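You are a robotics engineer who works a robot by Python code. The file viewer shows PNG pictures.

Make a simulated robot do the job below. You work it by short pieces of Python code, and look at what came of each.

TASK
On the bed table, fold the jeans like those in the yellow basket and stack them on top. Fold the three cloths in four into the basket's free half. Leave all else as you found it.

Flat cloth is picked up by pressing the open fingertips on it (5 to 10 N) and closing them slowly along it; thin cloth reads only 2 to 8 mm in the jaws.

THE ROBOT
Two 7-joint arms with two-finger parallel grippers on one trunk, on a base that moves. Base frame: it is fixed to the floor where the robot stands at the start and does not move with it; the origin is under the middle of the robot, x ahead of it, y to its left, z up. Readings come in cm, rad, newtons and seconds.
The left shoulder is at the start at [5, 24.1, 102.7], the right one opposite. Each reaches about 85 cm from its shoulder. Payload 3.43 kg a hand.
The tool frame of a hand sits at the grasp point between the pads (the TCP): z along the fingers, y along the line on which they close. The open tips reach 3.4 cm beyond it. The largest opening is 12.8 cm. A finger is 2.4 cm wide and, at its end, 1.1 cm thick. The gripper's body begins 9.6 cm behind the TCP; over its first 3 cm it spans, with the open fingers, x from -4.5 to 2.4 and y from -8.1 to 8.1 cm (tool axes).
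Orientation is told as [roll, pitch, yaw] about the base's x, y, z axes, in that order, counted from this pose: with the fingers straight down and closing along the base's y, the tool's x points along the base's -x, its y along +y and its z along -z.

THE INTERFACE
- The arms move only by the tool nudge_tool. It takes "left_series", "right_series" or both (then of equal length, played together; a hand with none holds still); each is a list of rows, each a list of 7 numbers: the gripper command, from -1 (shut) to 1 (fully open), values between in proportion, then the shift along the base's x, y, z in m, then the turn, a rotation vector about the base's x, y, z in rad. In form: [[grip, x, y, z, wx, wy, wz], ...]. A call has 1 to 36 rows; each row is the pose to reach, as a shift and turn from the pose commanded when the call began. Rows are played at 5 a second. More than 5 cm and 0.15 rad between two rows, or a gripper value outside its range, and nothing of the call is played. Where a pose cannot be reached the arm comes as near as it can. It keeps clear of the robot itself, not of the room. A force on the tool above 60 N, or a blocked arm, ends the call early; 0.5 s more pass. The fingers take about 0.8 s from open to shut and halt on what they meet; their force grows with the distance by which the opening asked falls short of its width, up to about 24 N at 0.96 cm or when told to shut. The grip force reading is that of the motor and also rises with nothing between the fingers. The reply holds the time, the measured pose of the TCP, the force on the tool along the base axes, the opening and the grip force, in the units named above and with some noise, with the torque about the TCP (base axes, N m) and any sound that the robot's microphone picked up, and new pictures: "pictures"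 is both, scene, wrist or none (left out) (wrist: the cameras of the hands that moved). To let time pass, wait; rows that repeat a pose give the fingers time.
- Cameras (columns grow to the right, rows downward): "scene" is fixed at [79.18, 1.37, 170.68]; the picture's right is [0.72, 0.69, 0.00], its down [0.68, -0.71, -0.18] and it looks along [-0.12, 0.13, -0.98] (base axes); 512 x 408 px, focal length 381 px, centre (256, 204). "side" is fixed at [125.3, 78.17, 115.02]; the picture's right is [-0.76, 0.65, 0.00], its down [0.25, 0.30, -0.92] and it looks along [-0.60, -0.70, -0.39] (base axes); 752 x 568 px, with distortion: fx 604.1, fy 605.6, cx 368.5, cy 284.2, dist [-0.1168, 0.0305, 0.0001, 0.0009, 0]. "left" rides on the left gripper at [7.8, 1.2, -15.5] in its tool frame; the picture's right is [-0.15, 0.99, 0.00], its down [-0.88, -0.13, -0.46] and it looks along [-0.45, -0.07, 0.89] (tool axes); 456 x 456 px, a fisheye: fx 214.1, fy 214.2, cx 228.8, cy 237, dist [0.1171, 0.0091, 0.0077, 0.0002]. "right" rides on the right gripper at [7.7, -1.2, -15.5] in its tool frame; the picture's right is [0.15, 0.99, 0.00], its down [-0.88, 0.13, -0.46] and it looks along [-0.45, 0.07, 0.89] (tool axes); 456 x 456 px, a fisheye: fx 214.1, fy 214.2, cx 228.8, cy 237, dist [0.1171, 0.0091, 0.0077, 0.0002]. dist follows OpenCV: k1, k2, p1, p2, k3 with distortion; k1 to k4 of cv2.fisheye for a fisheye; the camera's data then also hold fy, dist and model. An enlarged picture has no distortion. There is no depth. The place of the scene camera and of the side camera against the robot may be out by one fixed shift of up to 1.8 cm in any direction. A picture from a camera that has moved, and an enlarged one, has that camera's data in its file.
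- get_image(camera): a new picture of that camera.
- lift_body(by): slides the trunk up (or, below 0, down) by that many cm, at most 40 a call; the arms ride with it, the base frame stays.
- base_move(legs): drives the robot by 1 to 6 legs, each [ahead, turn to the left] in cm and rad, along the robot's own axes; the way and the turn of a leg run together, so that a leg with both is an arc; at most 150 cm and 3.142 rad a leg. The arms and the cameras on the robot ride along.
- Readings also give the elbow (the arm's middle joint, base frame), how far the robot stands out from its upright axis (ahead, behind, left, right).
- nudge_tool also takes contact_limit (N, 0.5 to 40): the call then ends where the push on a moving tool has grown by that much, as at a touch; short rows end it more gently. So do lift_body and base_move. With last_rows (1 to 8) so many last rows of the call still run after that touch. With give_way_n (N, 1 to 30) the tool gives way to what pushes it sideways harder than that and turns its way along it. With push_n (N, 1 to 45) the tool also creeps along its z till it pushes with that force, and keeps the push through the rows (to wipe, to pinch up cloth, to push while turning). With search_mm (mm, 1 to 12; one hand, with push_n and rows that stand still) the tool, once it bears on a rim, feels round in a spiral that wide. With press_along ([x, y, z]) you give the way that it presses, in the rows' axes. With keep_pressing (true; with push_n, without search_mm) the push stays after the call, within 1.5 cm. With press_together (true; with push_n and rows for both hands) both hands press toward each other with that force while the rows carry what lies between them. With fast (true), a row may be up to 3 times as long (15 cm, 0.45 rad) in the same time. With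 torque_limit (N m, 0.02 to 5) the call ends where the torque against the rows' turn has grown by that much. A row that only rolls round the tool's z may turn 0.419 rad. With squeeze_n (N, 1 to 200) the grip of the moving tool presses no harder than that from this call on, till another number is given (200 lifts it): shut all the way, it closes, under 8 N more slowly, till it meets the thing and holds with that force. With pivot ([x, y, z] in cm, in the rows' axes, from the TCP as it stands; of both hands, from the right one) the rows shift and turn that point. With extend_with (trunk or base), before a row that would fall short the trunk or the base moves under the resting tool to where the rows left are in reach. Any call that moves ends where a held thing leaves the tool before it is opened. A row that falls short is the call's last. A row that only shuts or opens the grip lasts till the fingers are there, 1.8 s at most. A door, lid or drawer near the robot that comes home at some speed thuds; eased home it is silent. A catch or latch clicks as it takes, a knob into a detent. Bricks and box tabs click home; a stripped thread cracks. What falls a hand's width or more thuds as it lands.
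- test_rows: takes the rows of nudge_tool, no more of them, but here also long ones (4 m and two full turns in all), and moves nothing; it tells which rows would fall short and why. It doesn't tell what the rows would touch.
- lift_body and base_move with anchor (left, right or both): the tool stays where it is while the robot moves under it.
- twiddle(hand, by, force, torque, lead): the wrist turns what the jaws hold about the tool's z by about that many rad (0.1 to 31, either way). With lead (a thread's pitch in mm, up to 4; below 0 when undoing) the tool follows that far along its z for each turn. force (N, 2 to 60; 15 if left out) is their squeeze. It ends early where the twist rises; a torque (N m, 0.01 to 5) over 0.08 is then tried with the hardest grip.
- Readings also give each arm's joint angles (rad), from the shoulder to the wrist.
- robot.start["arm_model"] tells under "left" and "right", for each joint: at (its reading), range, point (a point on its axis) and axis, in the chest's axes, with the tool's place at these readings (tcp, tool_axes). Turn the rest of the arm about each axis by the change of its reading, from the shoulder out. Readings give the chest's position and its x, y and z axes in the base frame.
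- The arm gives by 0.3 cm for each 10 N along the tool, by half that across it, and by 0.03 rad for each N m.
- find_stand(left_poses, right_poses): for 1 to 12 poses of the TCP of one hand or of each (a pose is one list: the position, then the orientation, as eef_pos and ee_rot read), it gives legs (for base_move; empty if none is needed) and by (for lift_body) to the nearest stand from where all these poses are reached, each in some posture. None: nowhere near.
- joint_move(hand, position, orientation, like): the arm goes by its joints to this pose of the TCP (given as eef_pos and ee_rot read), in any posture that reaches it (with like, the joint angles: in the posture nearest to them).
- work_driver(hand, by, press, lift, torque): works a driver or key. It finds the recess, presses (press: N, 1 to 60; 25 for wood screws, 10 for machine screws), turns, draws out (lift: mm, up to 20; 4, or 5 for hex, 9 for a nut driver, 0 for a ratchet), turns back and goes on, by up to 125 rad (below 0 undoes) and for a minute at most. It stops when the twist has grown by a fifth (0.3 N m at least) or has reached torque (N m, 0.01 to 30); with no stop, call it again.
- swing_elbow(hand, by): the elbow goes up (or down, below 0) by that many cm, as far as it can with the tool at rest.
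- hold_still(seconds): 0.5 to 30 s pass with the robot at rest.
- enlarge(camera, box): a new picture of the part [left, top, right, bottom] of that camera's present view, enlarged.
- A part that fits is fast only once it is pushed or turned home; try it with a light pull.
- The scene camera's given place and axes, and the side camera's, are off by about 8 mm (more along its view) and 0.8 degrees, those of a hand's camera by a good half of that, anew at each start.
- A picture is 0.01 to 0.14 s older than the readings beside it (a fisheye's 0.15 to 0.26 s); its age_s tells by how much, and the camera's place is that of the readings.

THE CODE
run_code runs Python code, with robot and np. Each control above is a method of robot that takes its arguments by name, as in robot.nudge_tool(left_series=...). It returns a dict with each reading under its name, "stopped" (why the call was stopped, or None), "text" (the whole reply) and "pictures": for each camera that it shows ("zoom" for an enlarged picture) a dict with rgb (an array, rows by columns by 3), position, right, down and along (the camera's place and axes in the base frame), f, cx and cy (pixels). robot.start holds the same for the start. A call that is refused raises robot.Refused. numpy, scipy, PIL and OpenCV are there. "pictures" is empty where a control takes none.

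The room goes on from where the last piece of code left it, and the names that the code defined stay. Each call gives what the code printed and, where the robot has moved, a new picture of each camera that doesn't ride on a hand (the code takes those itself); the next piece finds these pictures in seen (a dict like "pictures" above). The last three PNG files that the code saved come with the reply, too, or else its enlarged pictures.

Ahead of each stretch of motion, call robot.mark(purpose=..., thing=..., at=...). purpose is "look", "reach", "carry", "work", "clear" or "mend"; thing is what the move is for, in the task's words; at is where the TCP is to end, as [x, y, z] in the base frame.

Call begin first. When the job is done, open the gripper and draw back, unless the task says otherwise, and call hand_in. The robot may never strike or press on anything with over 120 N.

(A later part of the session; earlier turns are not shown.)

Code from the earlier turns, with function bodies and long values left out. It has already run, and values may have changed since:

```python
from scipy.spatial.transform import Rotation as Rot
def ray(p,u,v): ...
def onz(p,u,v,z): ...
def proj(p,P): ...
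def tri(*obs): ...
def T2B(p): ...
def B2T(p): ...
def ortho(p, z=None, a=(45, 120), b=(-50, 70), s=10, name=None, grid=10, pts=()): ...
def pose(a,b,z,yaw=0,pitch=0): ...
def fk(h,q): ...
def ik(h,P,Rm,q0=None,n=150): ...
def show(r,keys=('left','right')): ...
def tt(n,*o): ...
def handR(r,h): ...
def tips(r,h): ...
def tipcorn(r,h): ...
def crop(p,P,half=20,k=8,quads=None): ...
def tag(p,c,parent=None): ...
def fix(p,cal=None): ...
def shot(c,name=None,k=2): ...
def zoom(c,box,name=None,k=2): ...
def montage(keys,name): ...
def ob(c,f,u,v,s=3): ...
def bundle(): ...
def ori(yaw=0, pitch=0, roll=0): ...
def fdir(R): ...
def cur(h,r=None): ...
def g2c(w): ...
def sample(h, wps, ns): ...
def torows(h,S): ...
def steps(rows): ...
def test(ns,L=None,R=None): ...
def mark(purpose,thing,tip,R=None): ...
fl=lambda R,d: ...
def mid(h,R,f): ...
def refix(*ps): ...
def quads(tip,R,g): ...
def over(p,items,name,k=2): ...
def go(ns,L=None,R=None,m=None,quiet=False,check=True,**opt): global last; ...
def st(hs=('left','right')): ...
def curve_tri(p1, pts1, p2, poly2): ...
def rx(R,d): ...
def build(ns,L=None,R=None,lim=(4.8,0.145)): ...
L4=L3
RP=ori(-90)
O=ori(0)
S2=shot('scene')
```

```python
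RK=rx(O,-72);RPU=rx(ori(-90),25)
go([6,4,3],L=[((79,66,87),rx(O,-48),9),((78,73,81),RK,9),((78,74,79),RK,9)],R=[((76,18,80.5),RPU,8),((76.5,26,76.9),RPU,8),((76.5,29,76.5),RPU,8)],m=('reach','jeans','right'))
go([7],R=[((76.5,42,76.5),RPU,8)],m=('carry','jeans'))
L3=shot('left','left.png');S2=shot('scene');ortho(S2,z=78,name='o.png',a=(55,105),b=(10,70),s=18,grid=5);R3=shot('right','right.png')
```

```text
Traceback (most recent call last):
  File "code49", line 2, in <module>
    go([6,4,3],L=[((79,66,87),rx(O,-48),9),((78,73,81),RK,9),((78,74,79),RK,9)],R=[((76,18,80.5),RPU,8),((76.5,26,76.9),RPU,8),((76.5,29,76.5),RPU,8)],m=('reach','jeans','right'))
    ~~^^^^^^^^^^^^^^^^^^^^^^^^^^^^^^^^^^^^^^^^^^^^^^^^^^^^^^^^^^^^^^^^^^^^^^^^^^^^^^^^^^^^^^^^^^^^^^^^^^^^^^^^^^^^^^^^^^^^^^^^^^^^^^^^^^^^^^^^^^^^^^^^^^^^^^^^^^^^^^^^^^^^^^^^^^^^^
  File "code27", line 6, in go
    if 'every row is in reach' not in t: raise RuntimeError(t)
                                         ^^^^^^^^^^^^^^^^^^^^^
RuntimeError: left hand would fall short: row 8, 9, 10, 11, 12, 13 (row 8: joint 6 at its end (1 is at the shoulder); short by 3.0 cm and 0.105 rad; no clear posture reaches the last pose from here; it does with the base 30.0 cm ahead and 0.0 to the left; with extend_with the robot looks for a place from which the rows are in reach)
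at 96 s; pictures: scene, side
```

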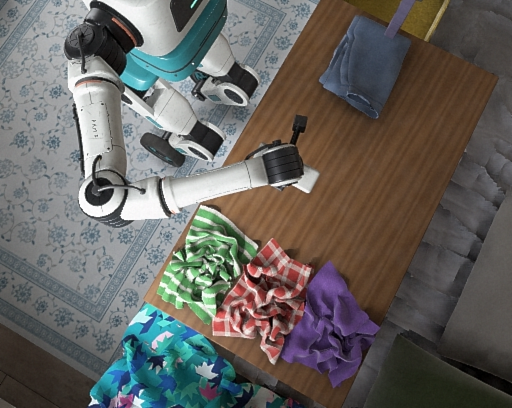

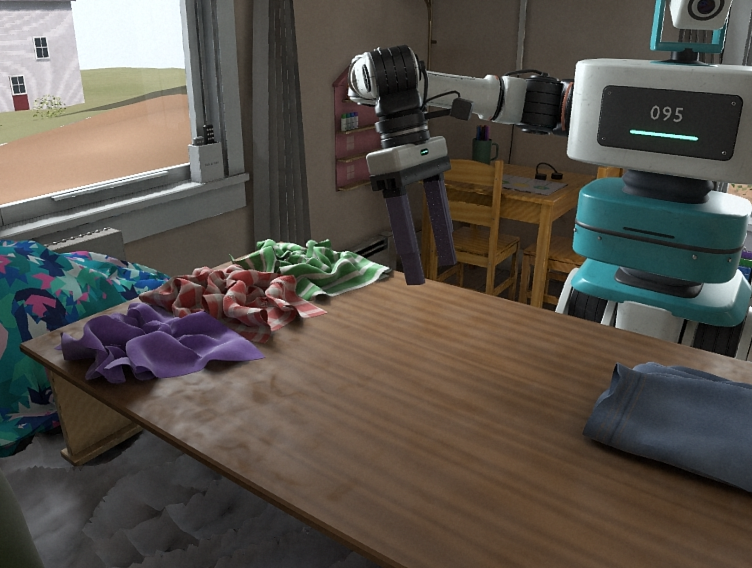

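```python
def rz(R,d): return Rot.from_euler('z',d,degrees=True)*R
for yw in (25,35):
    RK=rz(rx(O,-72),yw);d=fdir(RK);pk=np.array([79,61,77.])
    RPL=fl(rz(RK,90),-15)
    print(yw,d,fdir(RPL))
    test([6,4,3,3,12,5],L=[((77,63,87),rz(rx(O,-48),yw*.6),9),(pk-11*d,RK,9),(pk,RK,9),(pk+[0,1,12],RK,0),((74,92,88),rz(RK,90),0),((71,92,70),RPL,0)])
```

```text
25 [ 0.4  -0.86 -0.31] [ 0.75  0.4  -0.52]
{'left_series': (np.float64(4.71), 0.131)}
every row is in reach
35 [ 0.55 -0.78 -0.31] [ 0.67  0.55 -0.5 ]
{'left_series': (np.float64(4.72), 0.131)}
every row is in reach
at 96 s; pictures: scene, side
```

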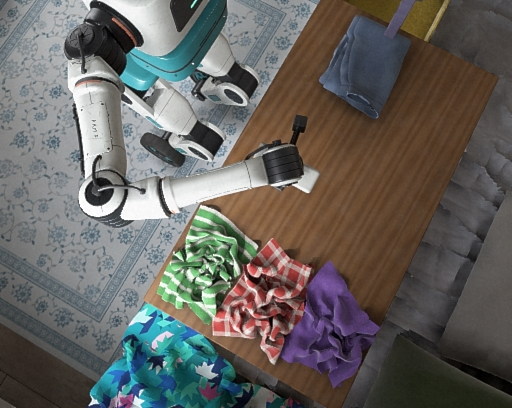

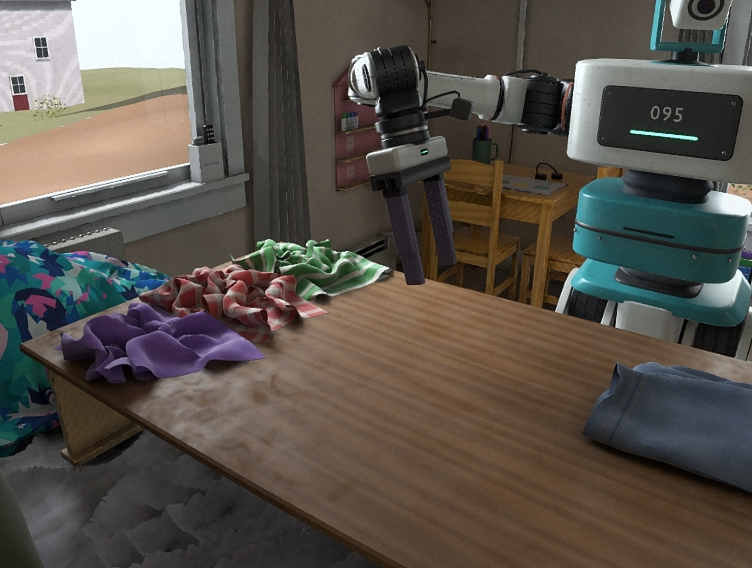

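```python
RK0=rz(rx(O,-90),25);RK=rx(RK0,18);d=fdir(RK);pk=np.array([79.3,61,77.])
go([6,4,3],L=[((77,63,87),mid('left',RK,.55),8),(pk-11.5*d+[0,0,1.5],RK,8),(pk-11.5*d,RK,8)],R=[((76,18,80.5),RPU,8),((76.5,26,76.9),RPU,8),((76.5,29,76.5),RPU,8)],m=('reach','jeans','right'))
go([8],R=[((76.5,42,76.5),RPU,8)],m=('carry','jeans'))
L3=shot('left','left.png');S2=shot('scene');ortho(S2,z=78,name='o.png',a=(55,105),b=(10,70),s=18,grid=5);R3=shot('right','right.png')
```

```text
t 99.4 stopped: None chest z 102.67
  left tip [74.46 70.99 80.16] ypr [ 24.    7.2 -73.1] F [1.32 0.68 0.  ] gap 7.95 gf 0.1 q [ 0.44  1.34 -0.63  1.03  2.78 -1.44 -0.36] elb [37.1  81.27 95.9 ]
  right tip [76.51 29.04 76.45] ypr [-90.3 -24.8   0.1] F [-0.91 -2.24  1.6 ] gap 7.86 gf 0.1 q [ 1.61  0.39 -1.68  1.46 -1.29  1.11 -0.58] elb [ 59.77  -7.22 103.6 ]
t 101.5 stopped: None chest z 102.67
  right tip [76.46 41.96 76.51] ypr [-89.9 -24.8   0. ] F [-0.65 -1.27  0.2 ] gap 7.86 gf 0.0 q [ 1.59  0.   -1.66  1.14 -1.31  1.11 -0.51] elb [ 61.59   4.62 103.1 ]
at 102 s; pictures: scene, side, left.png, o.png, right.png
```

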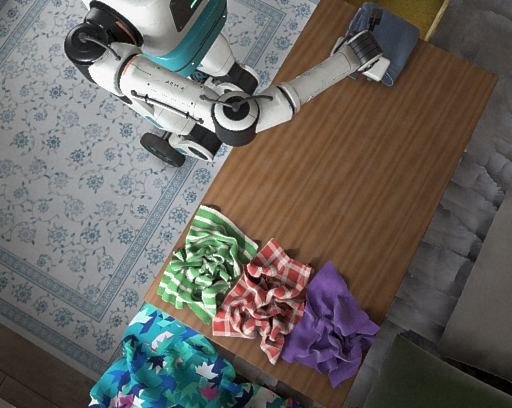

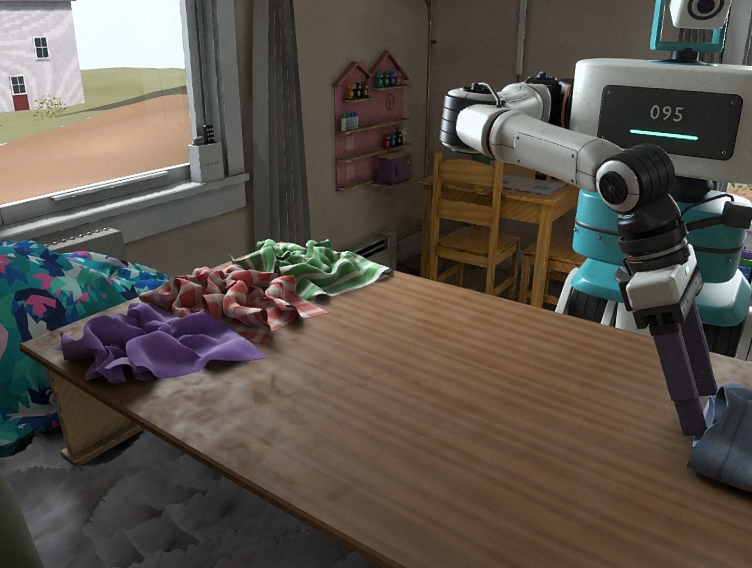

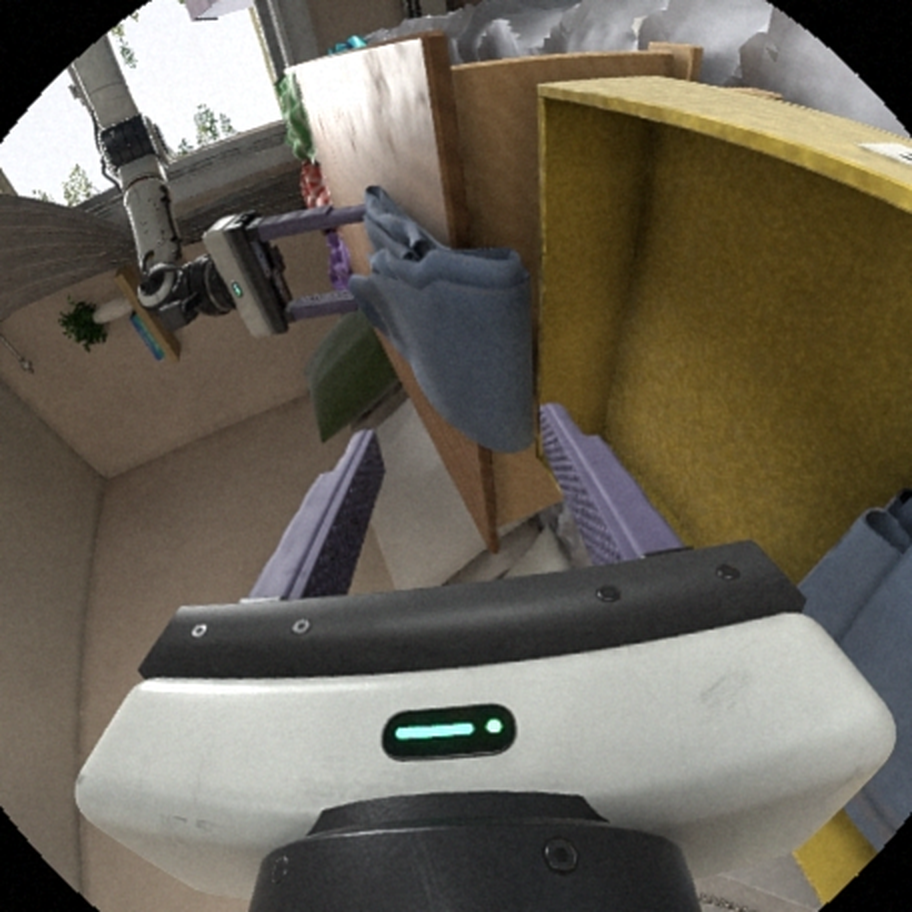

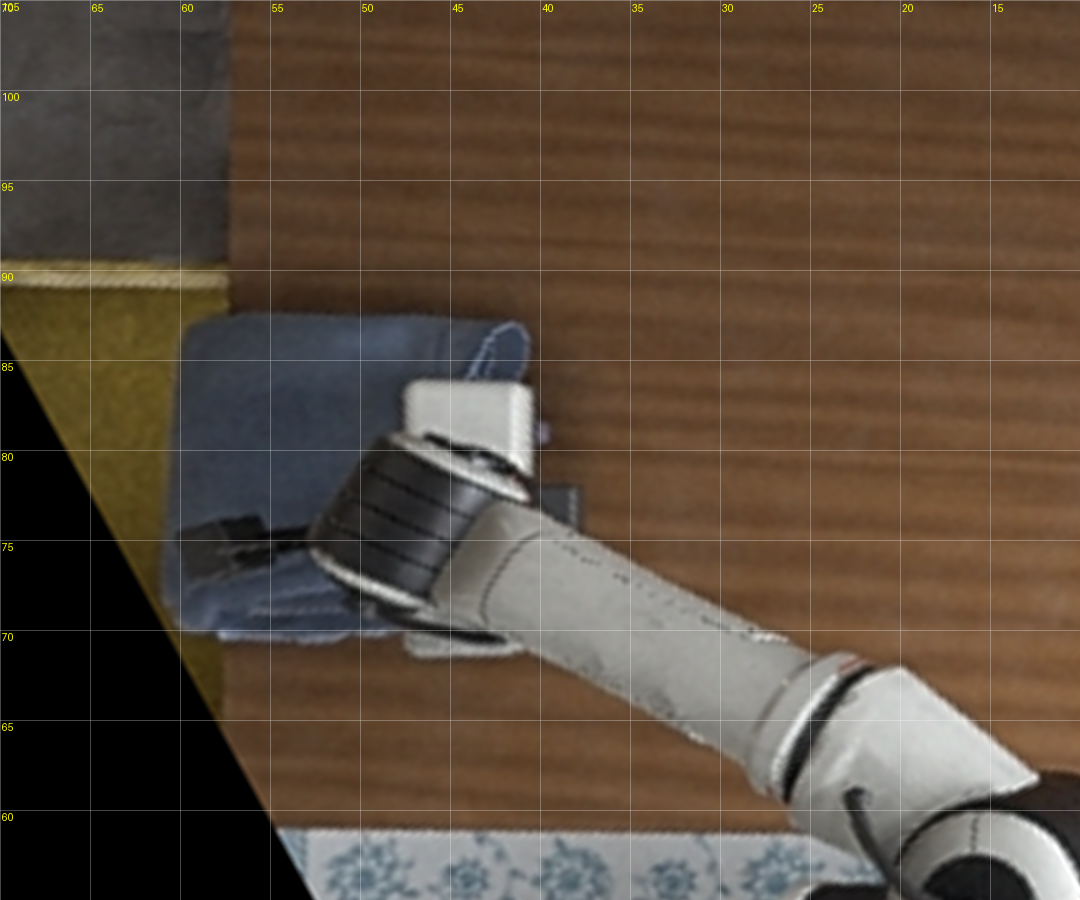

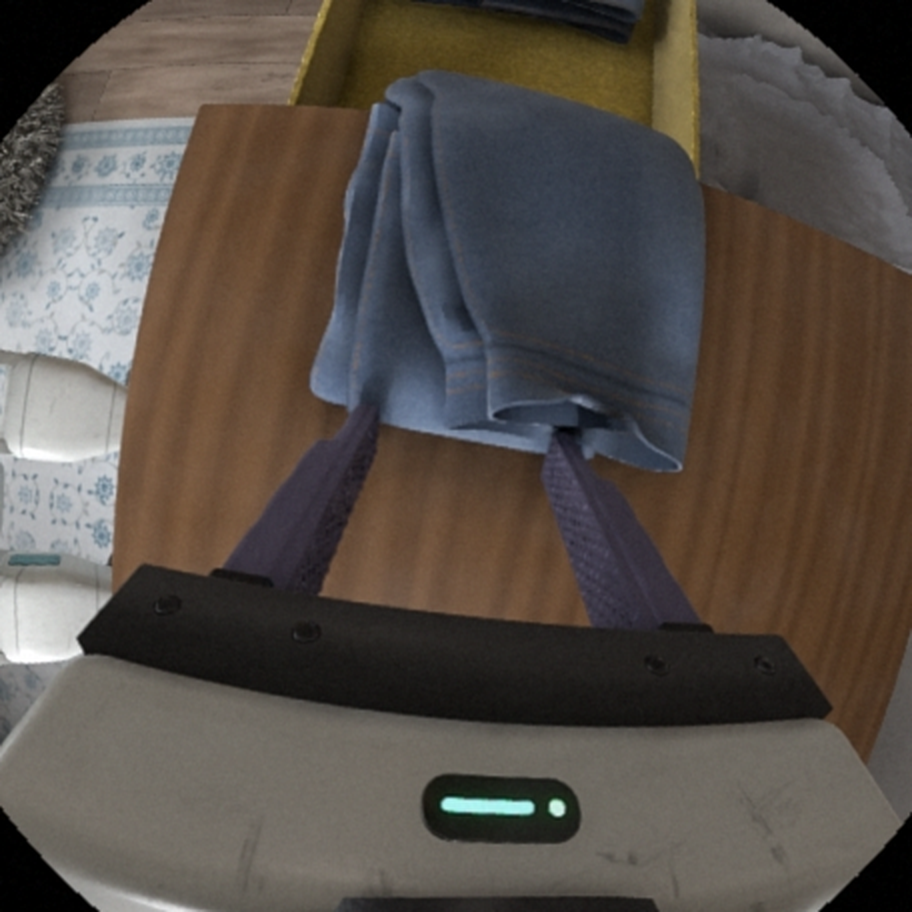

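```python
def ona(p,u,v,a):
    o,dd=ray(p,u,v);o=B2T(o);dd=B2T(dd);return o+dd*(a-o[0])/dd[0]
def onb(p,u,v,b):
    o,dd=ray(p,u,v);o=B2T(o);dd=B2T(dd);return o+dd*(b-o[1])/dd[1]
ZL=zoom('left',[165,80,305,240],'z1.png')
for n,(u,v),a in [('near bottom',(520,258),70.3),('near top',(470,285),71.5),('near hump',(425,275),71.5),('far bottom',(525,448),86.5),('far side',(480,440),87),('far',(440,400),87),('table edge near',(462,245),70),('rim',(541,250),70)]:
    print(n,ona(L3,u/2,v/2,a),onb(L3,u/2,v/2,63))
```

```text
near bottom [70.3  63.19 72.61] [70.4  63.   72.51]
near top [71.5  62.44 75.6 ] [71.19 63.   75.81]
near hump [71.5  59.46 77.43] [69.76 63.   78.33]
far bottom [86.5  63.76 72.85] [87.49 63.   72.45]
far side [87.   60.69 75.67] [84.31 63.   76.46]
far [87.   54.04 76.94] [78.84 63.   78.96]
table edge near [70.   60.03 74.91] [68.69 63.   75.99]
rim [70.   63.48 71.38] [70.25 63.   71.1 ]
at 102 s; pictures: z1.png
```

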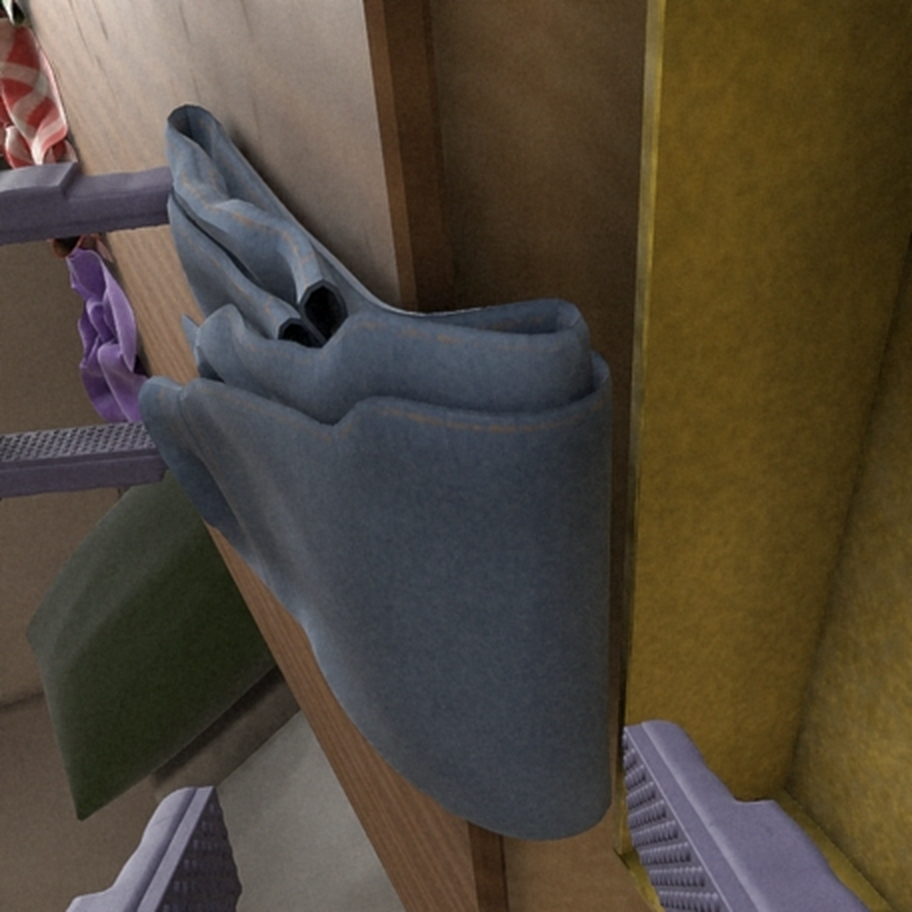

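```python
print('cam',B2T(ZL['position']))
for n,(u,v),a in [('leave',(385,305),69.8),('inner under',(470,312),69.8),('inner corner',(565,300),69.8),('inner bottom',(592,350),70.2),('outer bottom',(610,375),71.2),('outer front',(590,412),71.2),('outer mid',(470,405),71.3),('notch',(365,398),71.5),('far bottom',(611,800),86),('far front',(540,840),86.8),('far mid',(430,805),87.2),('far top',(330,690),87.5)]:
    print(n,ona(ZL,u/2,v/2,a))
for u,v in [(655,50),(645,300),(630,700)]:
    print('rim',onb(ZL,u/2,v/2,61.9),onb(ZL,u/2,v/2,62.3))
for u,v in [(380,50),(398,280)]:
    print('table top edge',onb(ZL,u/2,v/2,59.5))
tt('rimNN',(L3,540/2,86/2),(L4,431/2,160/2));tt('tc',(L3,421/2,39/2),ob('left','tcNL',444,808)[:3])
```

```text
cam [59.14 84.66 83.81]
leave [69.8  60.11 76.04]
inner under [69.8  61.71 74.6 ]
inner corner [69.8  62.54 72.65]
inner bottom [70.2  64.19 72.86]
outer bottom [71.2  63.63 72.09]
outer front [71.2  64.79 73.22]
outer mid [71.3  62.75 75.2 ]
notch [71.5  60.57 77.02]
far bottom [86.   63.3  71.59]
far front [86.8  63.13 74.22]
far mid [87.2  59.42 76.84]
far top [87.5  51.2  77.95]
rim [65.94 61.9  70.25] [65.82 62.3  70.49]
rim [70.69 61.9  70.24] [70.48 62.3  70.48]
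rim [83.22 61.9  70.18] [82.8  62.3  70.42]
table top edge [65.33 59.5  75.18]
table top edge [69.62 59.5  75.44]
rimNN [61.56 62.37 70.6 ] [0.02, 0.02]
tc [58.75 59.8  75.49] [0.08, 0.08]
at 102 s; pictures: none, as the robot has not moved
```

```python
nl=np.array([0,np.sin(np.radians(18)),-np.cos(np.radians(18))])
def Q(a,b,z,g): return (np.array([a,b,z])-nl*g/2,RK,g)
go([4,3],L=[Q(77,67,71.6,8.5),Q(78.6,63.4,70.8,8.5)],m=('reach','jeans'),contact_limit=8)
ZL=zoom('left',[165,120,325,280],'z1.png');R3=shot('right','right.png')
```

```text
t 106.9 stopped: None chest z 102.64
  left tip [78.63 62.04 74.87] ypr [ 23.7   7.4 -73.7] F [1.66 0.38 0.2 ] gap 8.55 gf 0.1 q [ 0.32  1.06 -0.34  1.15  2.44 -1.28 -0.23] elb [38.74 78.13 88.3 ]
at 107 s; pictures: scene, side, z1.png, right.png
```

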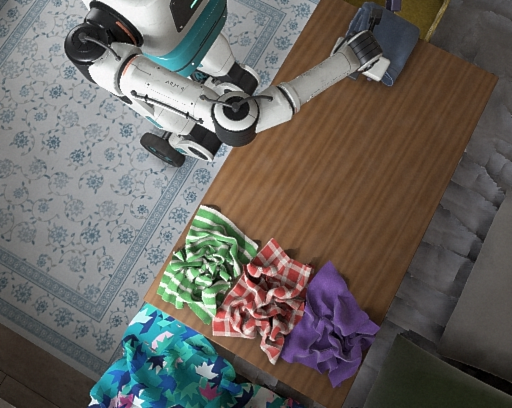

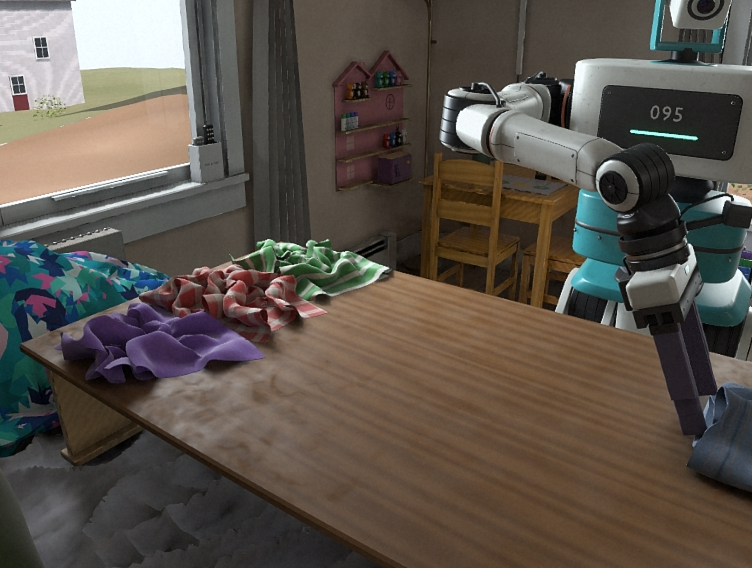

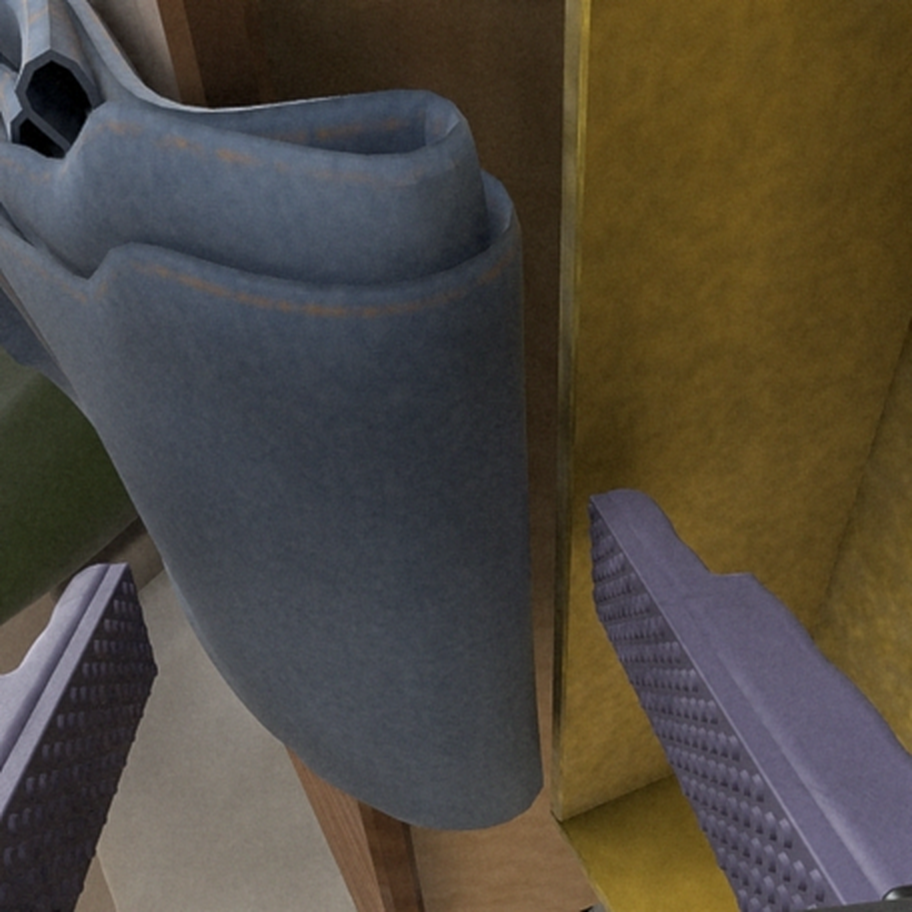

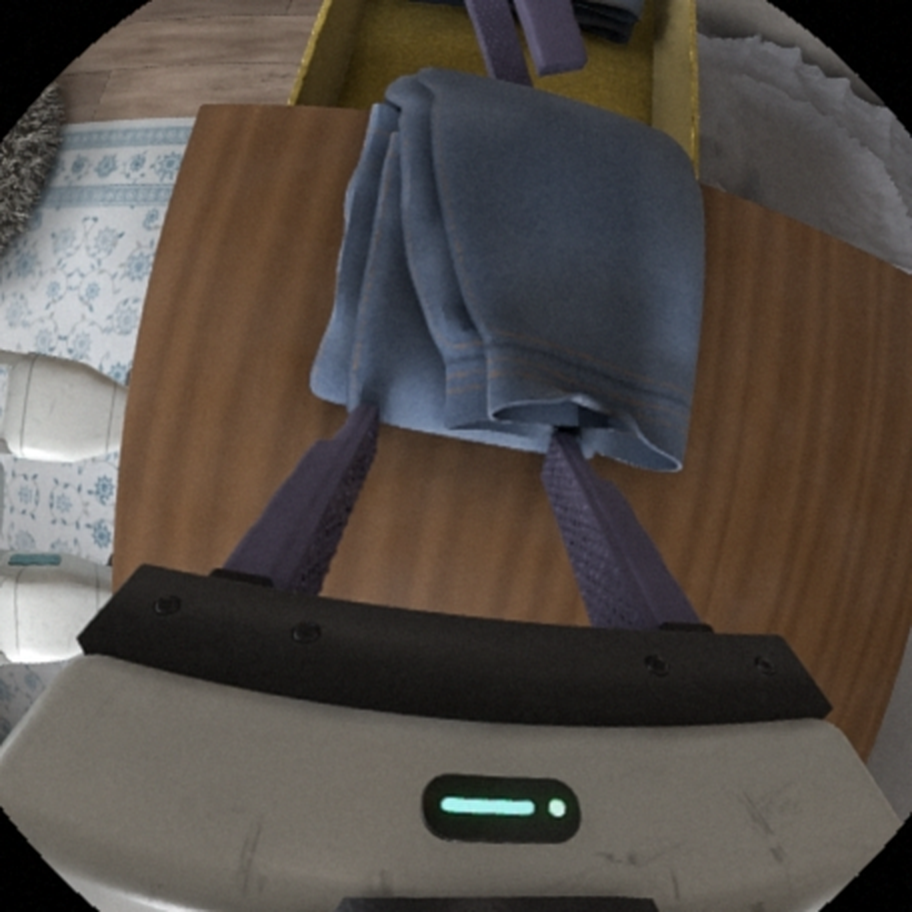

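```python
go([2,3,4],L=[Q(78.7,63.2,72.0,8.5),Q(79.3,61.6,72.7,8.0),Q(79.6,60.9,75.2,6)],m=('reach','jeans'),contact_limit=8)
ZL=zoom('left',[150,110,330,290],'z1.png');R3=shot('right','right.png')
```

```text
t 109.2 stopped: None chest z 102.64
  left tip [79.57 60.16 77.89] ypr [ 24.    7.9 -73.2] F [ 0.48  4.12 -0.6 ] gap 6.09 gf 1.6 q [ 0.33  1.1  -0.33  1.28  2.42 -1.2  -0.13] elb [38.56 78.6  89.3 ]
at 109 s; pictures: scene, side, z1.png, right.png
```

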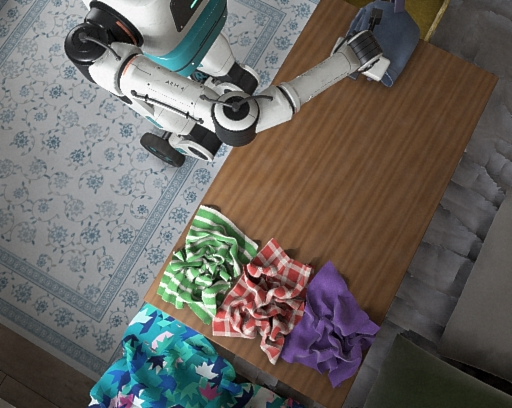

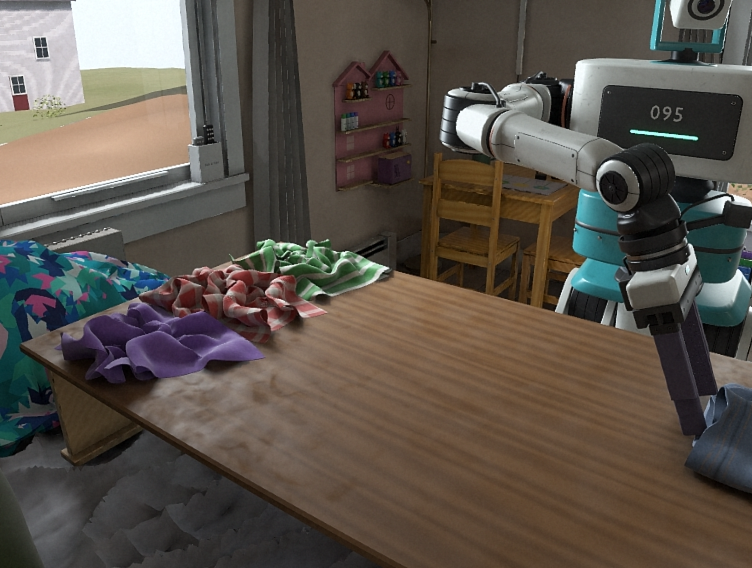

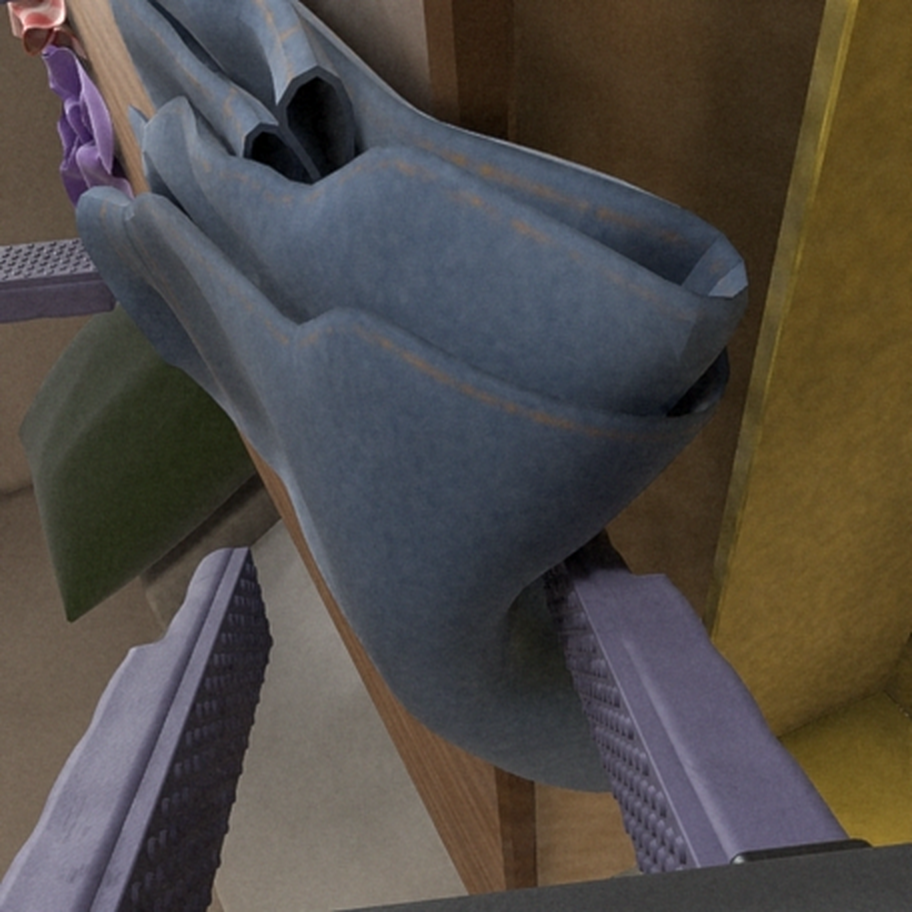

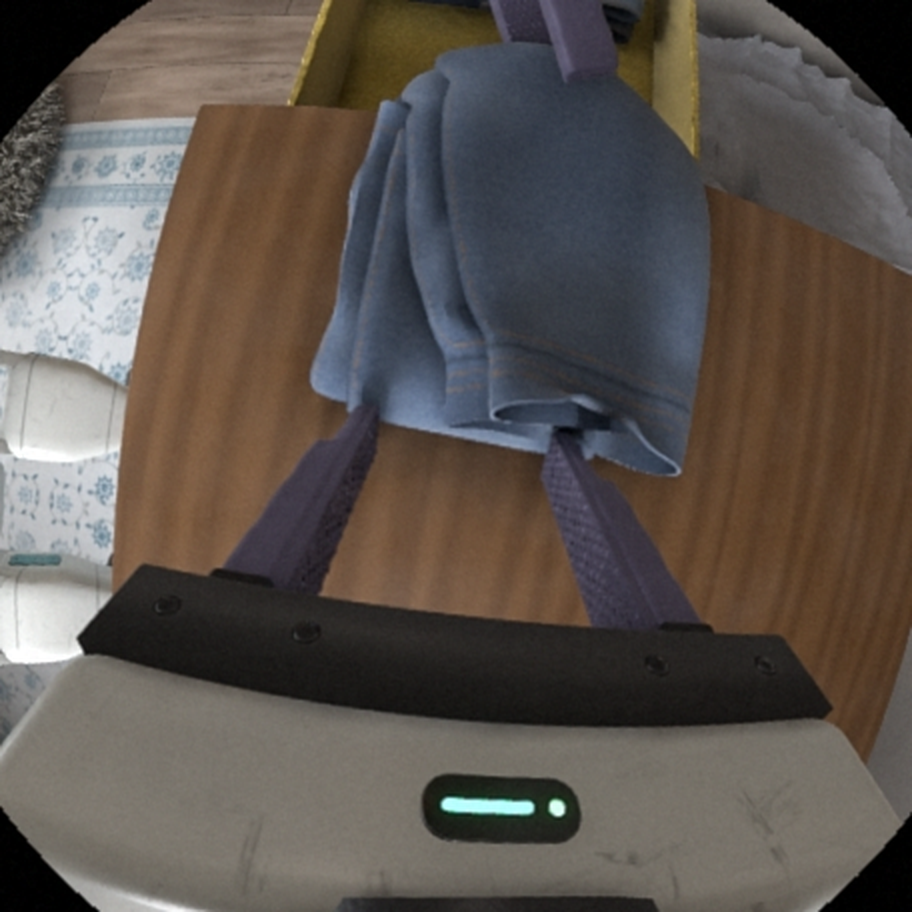

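```python
go([2,2,3],L=[Q(79.2,62.2,73.2,7),Q(78.5,63.8,71.8,8),Q(76,69.5,73.5,8)],R=[((76.5,39,77),RPU,8),((76,34,79.5),None,8),((75,24,84),rx(ori(-90),18),7)],m=('mend','jeans','left'))
ZL=zoom('left',[150,80,330,260],'z1.png');S2=shot('scene');ortho(S2,z=78,name='o.png',a=(55,105),b=(10,70),s=18,grid=5);R3=shot('right','right.png')
```

```text
t 111.1 stopped: None chest z 102.69
  left tip [76.05 68.13 77.44] ypr [ 23.9   7.3 -74. ] F [1.12 0.32 1.9 ] gap 8.03 gf 0.0 q [ 0.29  1.15 -0.28  1.04  2.52 -1.43 -0.27] elb [37.75 79.44 90.7 ]
  right tip [75.01 24.02 84.01] ypr [-89.8 -18.5   0. ] F [-0.96  0.67 -1.  ] gap 6.96 gf 0.0 q [ 1.78  0.47 -1.65  1.54 -1.22  1.32 -0.55] elb [ 58.23  -9.49 108.49]
at 111 s; pictures: scene, side, z1.png, o.png, right.png
```

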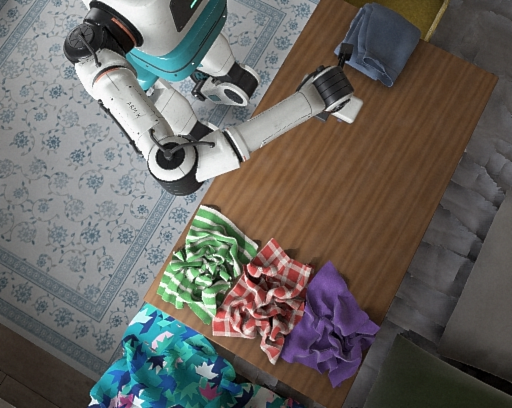

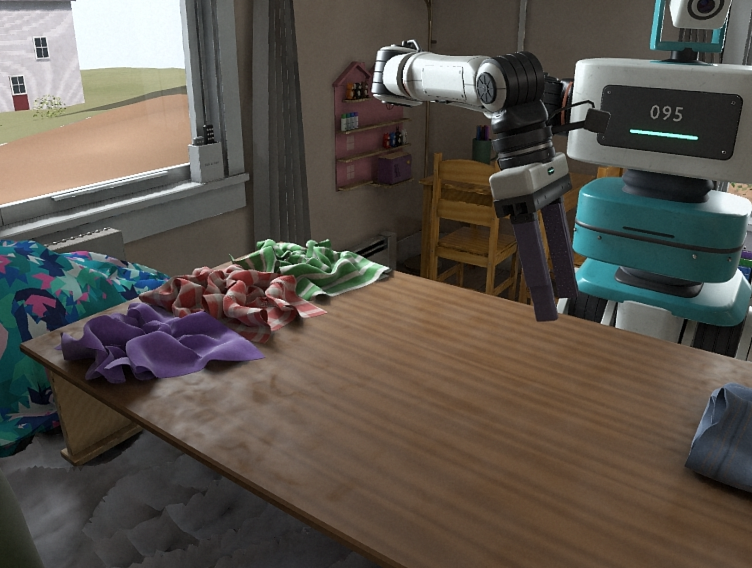

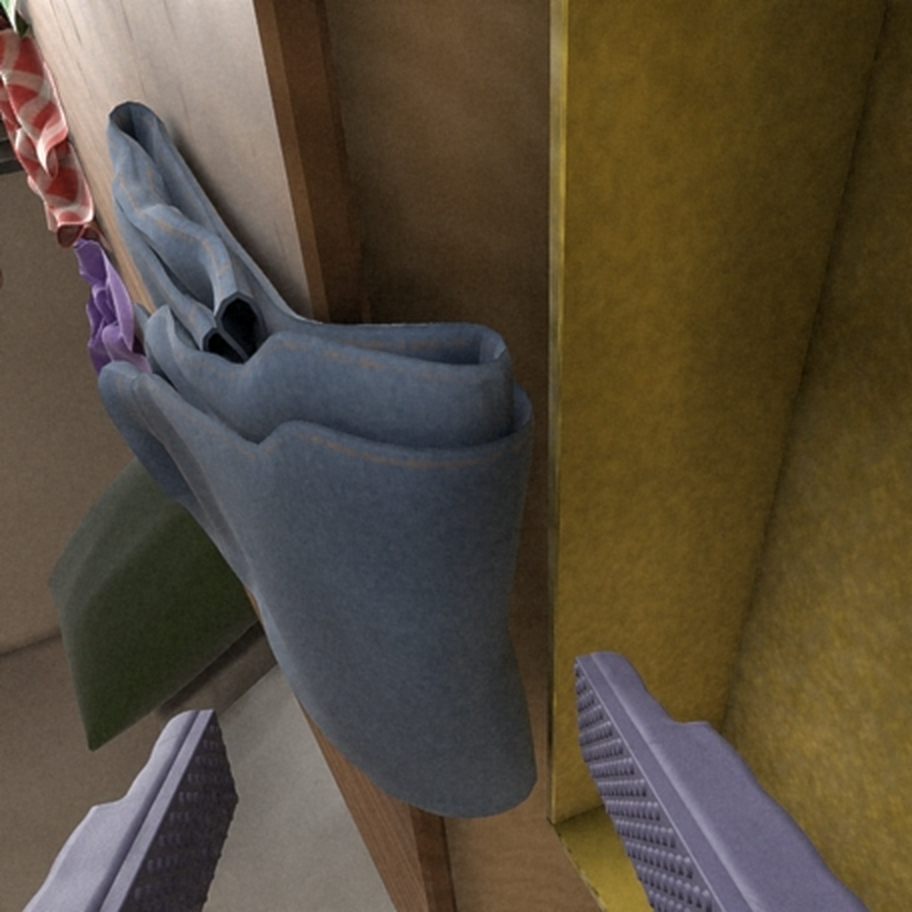

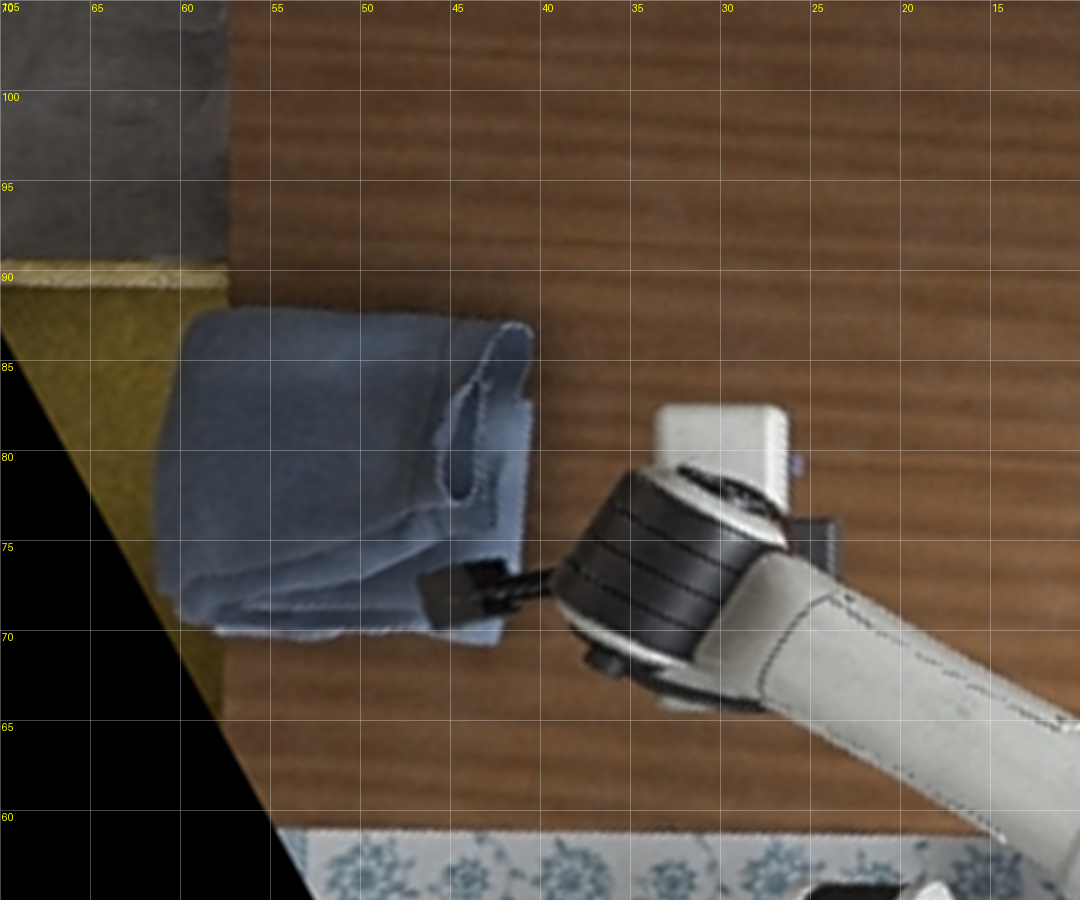

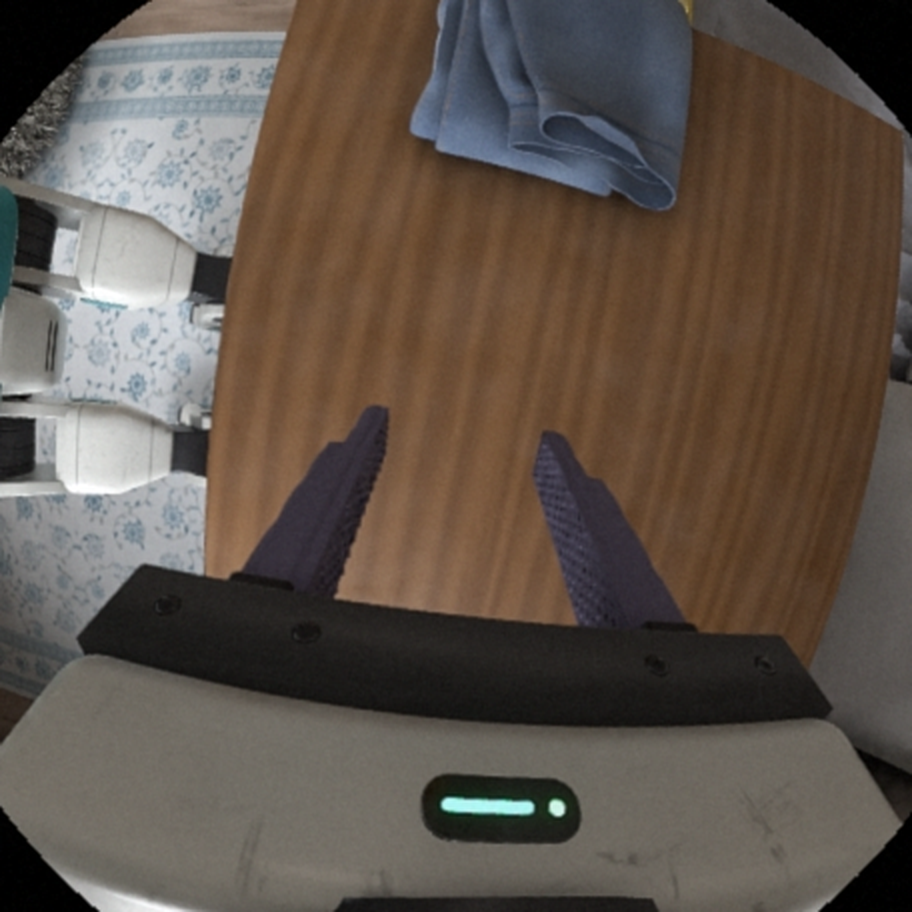

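```python
RC=rx(ori(0,26),13);print(fdir(RC))
RE=lambda t: fl(rz(ori(0,26),90),t)
test([5,6,3,4,6,10,3,5],L=[((76,67,87),mid('left',RC,.35),8.5),((80,48,86),RC,8.5),((80.2,44.2,77),RC,8.5),((80,48,85),RC,0),((78,54,96),ori(0,26),0),((67,93.6,92),RE(0),0),((66.5,93.6,85.5),RE(-5),0),((82.5,93.6,71.5),RE(3),0)])
go([5,6,2],L=[((76,67,87),mid('left',RC,.35),8.5),((80,47,86.5),RC,8.5),((80.2,44.2,83.5),RC,8.5)],R=[((74,10,88),ori(-100),6),((72,-6,90),ori(-120),5),(None,None,5)],m=('reach','jeans','left'))
ZL=zoom('left',[130,110,330,310]);over(ZL,[((80.2,44.2,77.1),RC,8.5)],'z1.png');R3=shot('right','right.png');zoom('side',[632,360,752,520],'z2.png',1.3);
```

```text
[ 0.44  0.2  -0.88]
{'left_series': (np.float64(4.6), 0.139)}
Traceback (most recent call last):
  File "code57", line 3, in <module>
    test([5,6,3,4,6,10,3,5],L=[((76,67,87),mid('left',RC,.35),8.5),((80,48,86),RC,8.5),((80.2,44.2,77),RC,8.5),((80,48,85),RC,0),((78,54,96),ori(0,26),0),((67,93.6,92),RE(0),0),((66.5,93.6,85.5),RE(-5),0),((82.5,93.6,71.5),RE(3),0)])
    ~~~~^^^^^^^^^^^^^^^^^^^^^^^^^^^^^^^^^^^^^^^^^^^^^^^^^^^^^^^^^^^^^^^^^^^^^^^^^^^^^^^^^^^^^^^^^^^^^^^^^^^^^^^^^^^^^^^^^^^^^^^^^^^^^^^^^^^^^^^^^^^^^^^^^^^^^^^^^^^^^^^^^^^^^^^^^^^^^^^^^^^^^^^^^^^^^^^^^^^^^^^^^^^^^^^^^^^^^^^^^^^^^^^^^
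  File "code13", line 35, in test
    kw,SS=build(ns,L,R);print({k:steps(v) for k,v in kw.items()});r=robot.test_rows(**kw);print(r['text']);return r
                                                                    ~~~~~~~~~~~~~~~^^^^^^
Refused: the rows must be a list of 1 to 36 entries
at 111 s; pictures: none, as the robot has not moved
```

```python
def test(ns,L=None,R=None):
    kw,SS=build(ns,L,R,lim=(12,0.4));r=robot.test_rows(**kw);print([len(v) for v in kw.values()],r['text']);return r
r=test([2,2,1,1,2,3,1,2],L=[((76,67,87),mid('left',RC,.35),8.5),((80,48,86),RC,8.5),((80.2,44.2,77),RC,8.5),((80,48,85),RC,0),((78,54,96),ori(0,26),0),((67,93.6,92),RE(0),0),((66.5,93.6,85.5),RE(-5),0),((82.5,93.6,71.5),RE(3),0)])
if 'every row' in r['text']:
    go([5,6,2],L=[((76,67,87),mid('left',RC,.35),8.5),((80,47,86.5),RC,8.5),((80.2,44.2,83.5),RC,8.5)],R=[((74,10,88),ori(-100),6),((72,-6,90),ori(-120),5),(None,None,5)],m=('reach','jeans','left'))
    ZL=zoom('left',[130,110,330,310]);over(ZL,[((80.2,44.2,77.1),RC,8.5)],'z1.png');R3=shot('right','right.png');zoom('side',[632,360,752,520],'z2.png',1.3);
```

```text
[18] every row is in reach
t 114.3 stopped: None chest z 102.85
  left tip [80.12 44.11 83.47] ypr [-6.4 25.3 14.5] F [0.5  1.11 1.1 ] gap 8.32 gf 0.0 q [ 1.49  0.59 -1.33  1.88  1.04 -1.83  1.13] elb [ 58.7   66.47 101.  ]
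  right tip [72.01 -5.97 90.02] ypr [-120.     0.2   -0.1] F [-1.8  1.   1.1] gap 5.16 gf 0.0 q [ 2.06  0.97 -1.8   1.62 -1.29  1.74 -0.42] elb [ 47.01 -21.6  111.4 ]
at 114 s; pictures: scene, side, z1.png, right.png, z2.png
```

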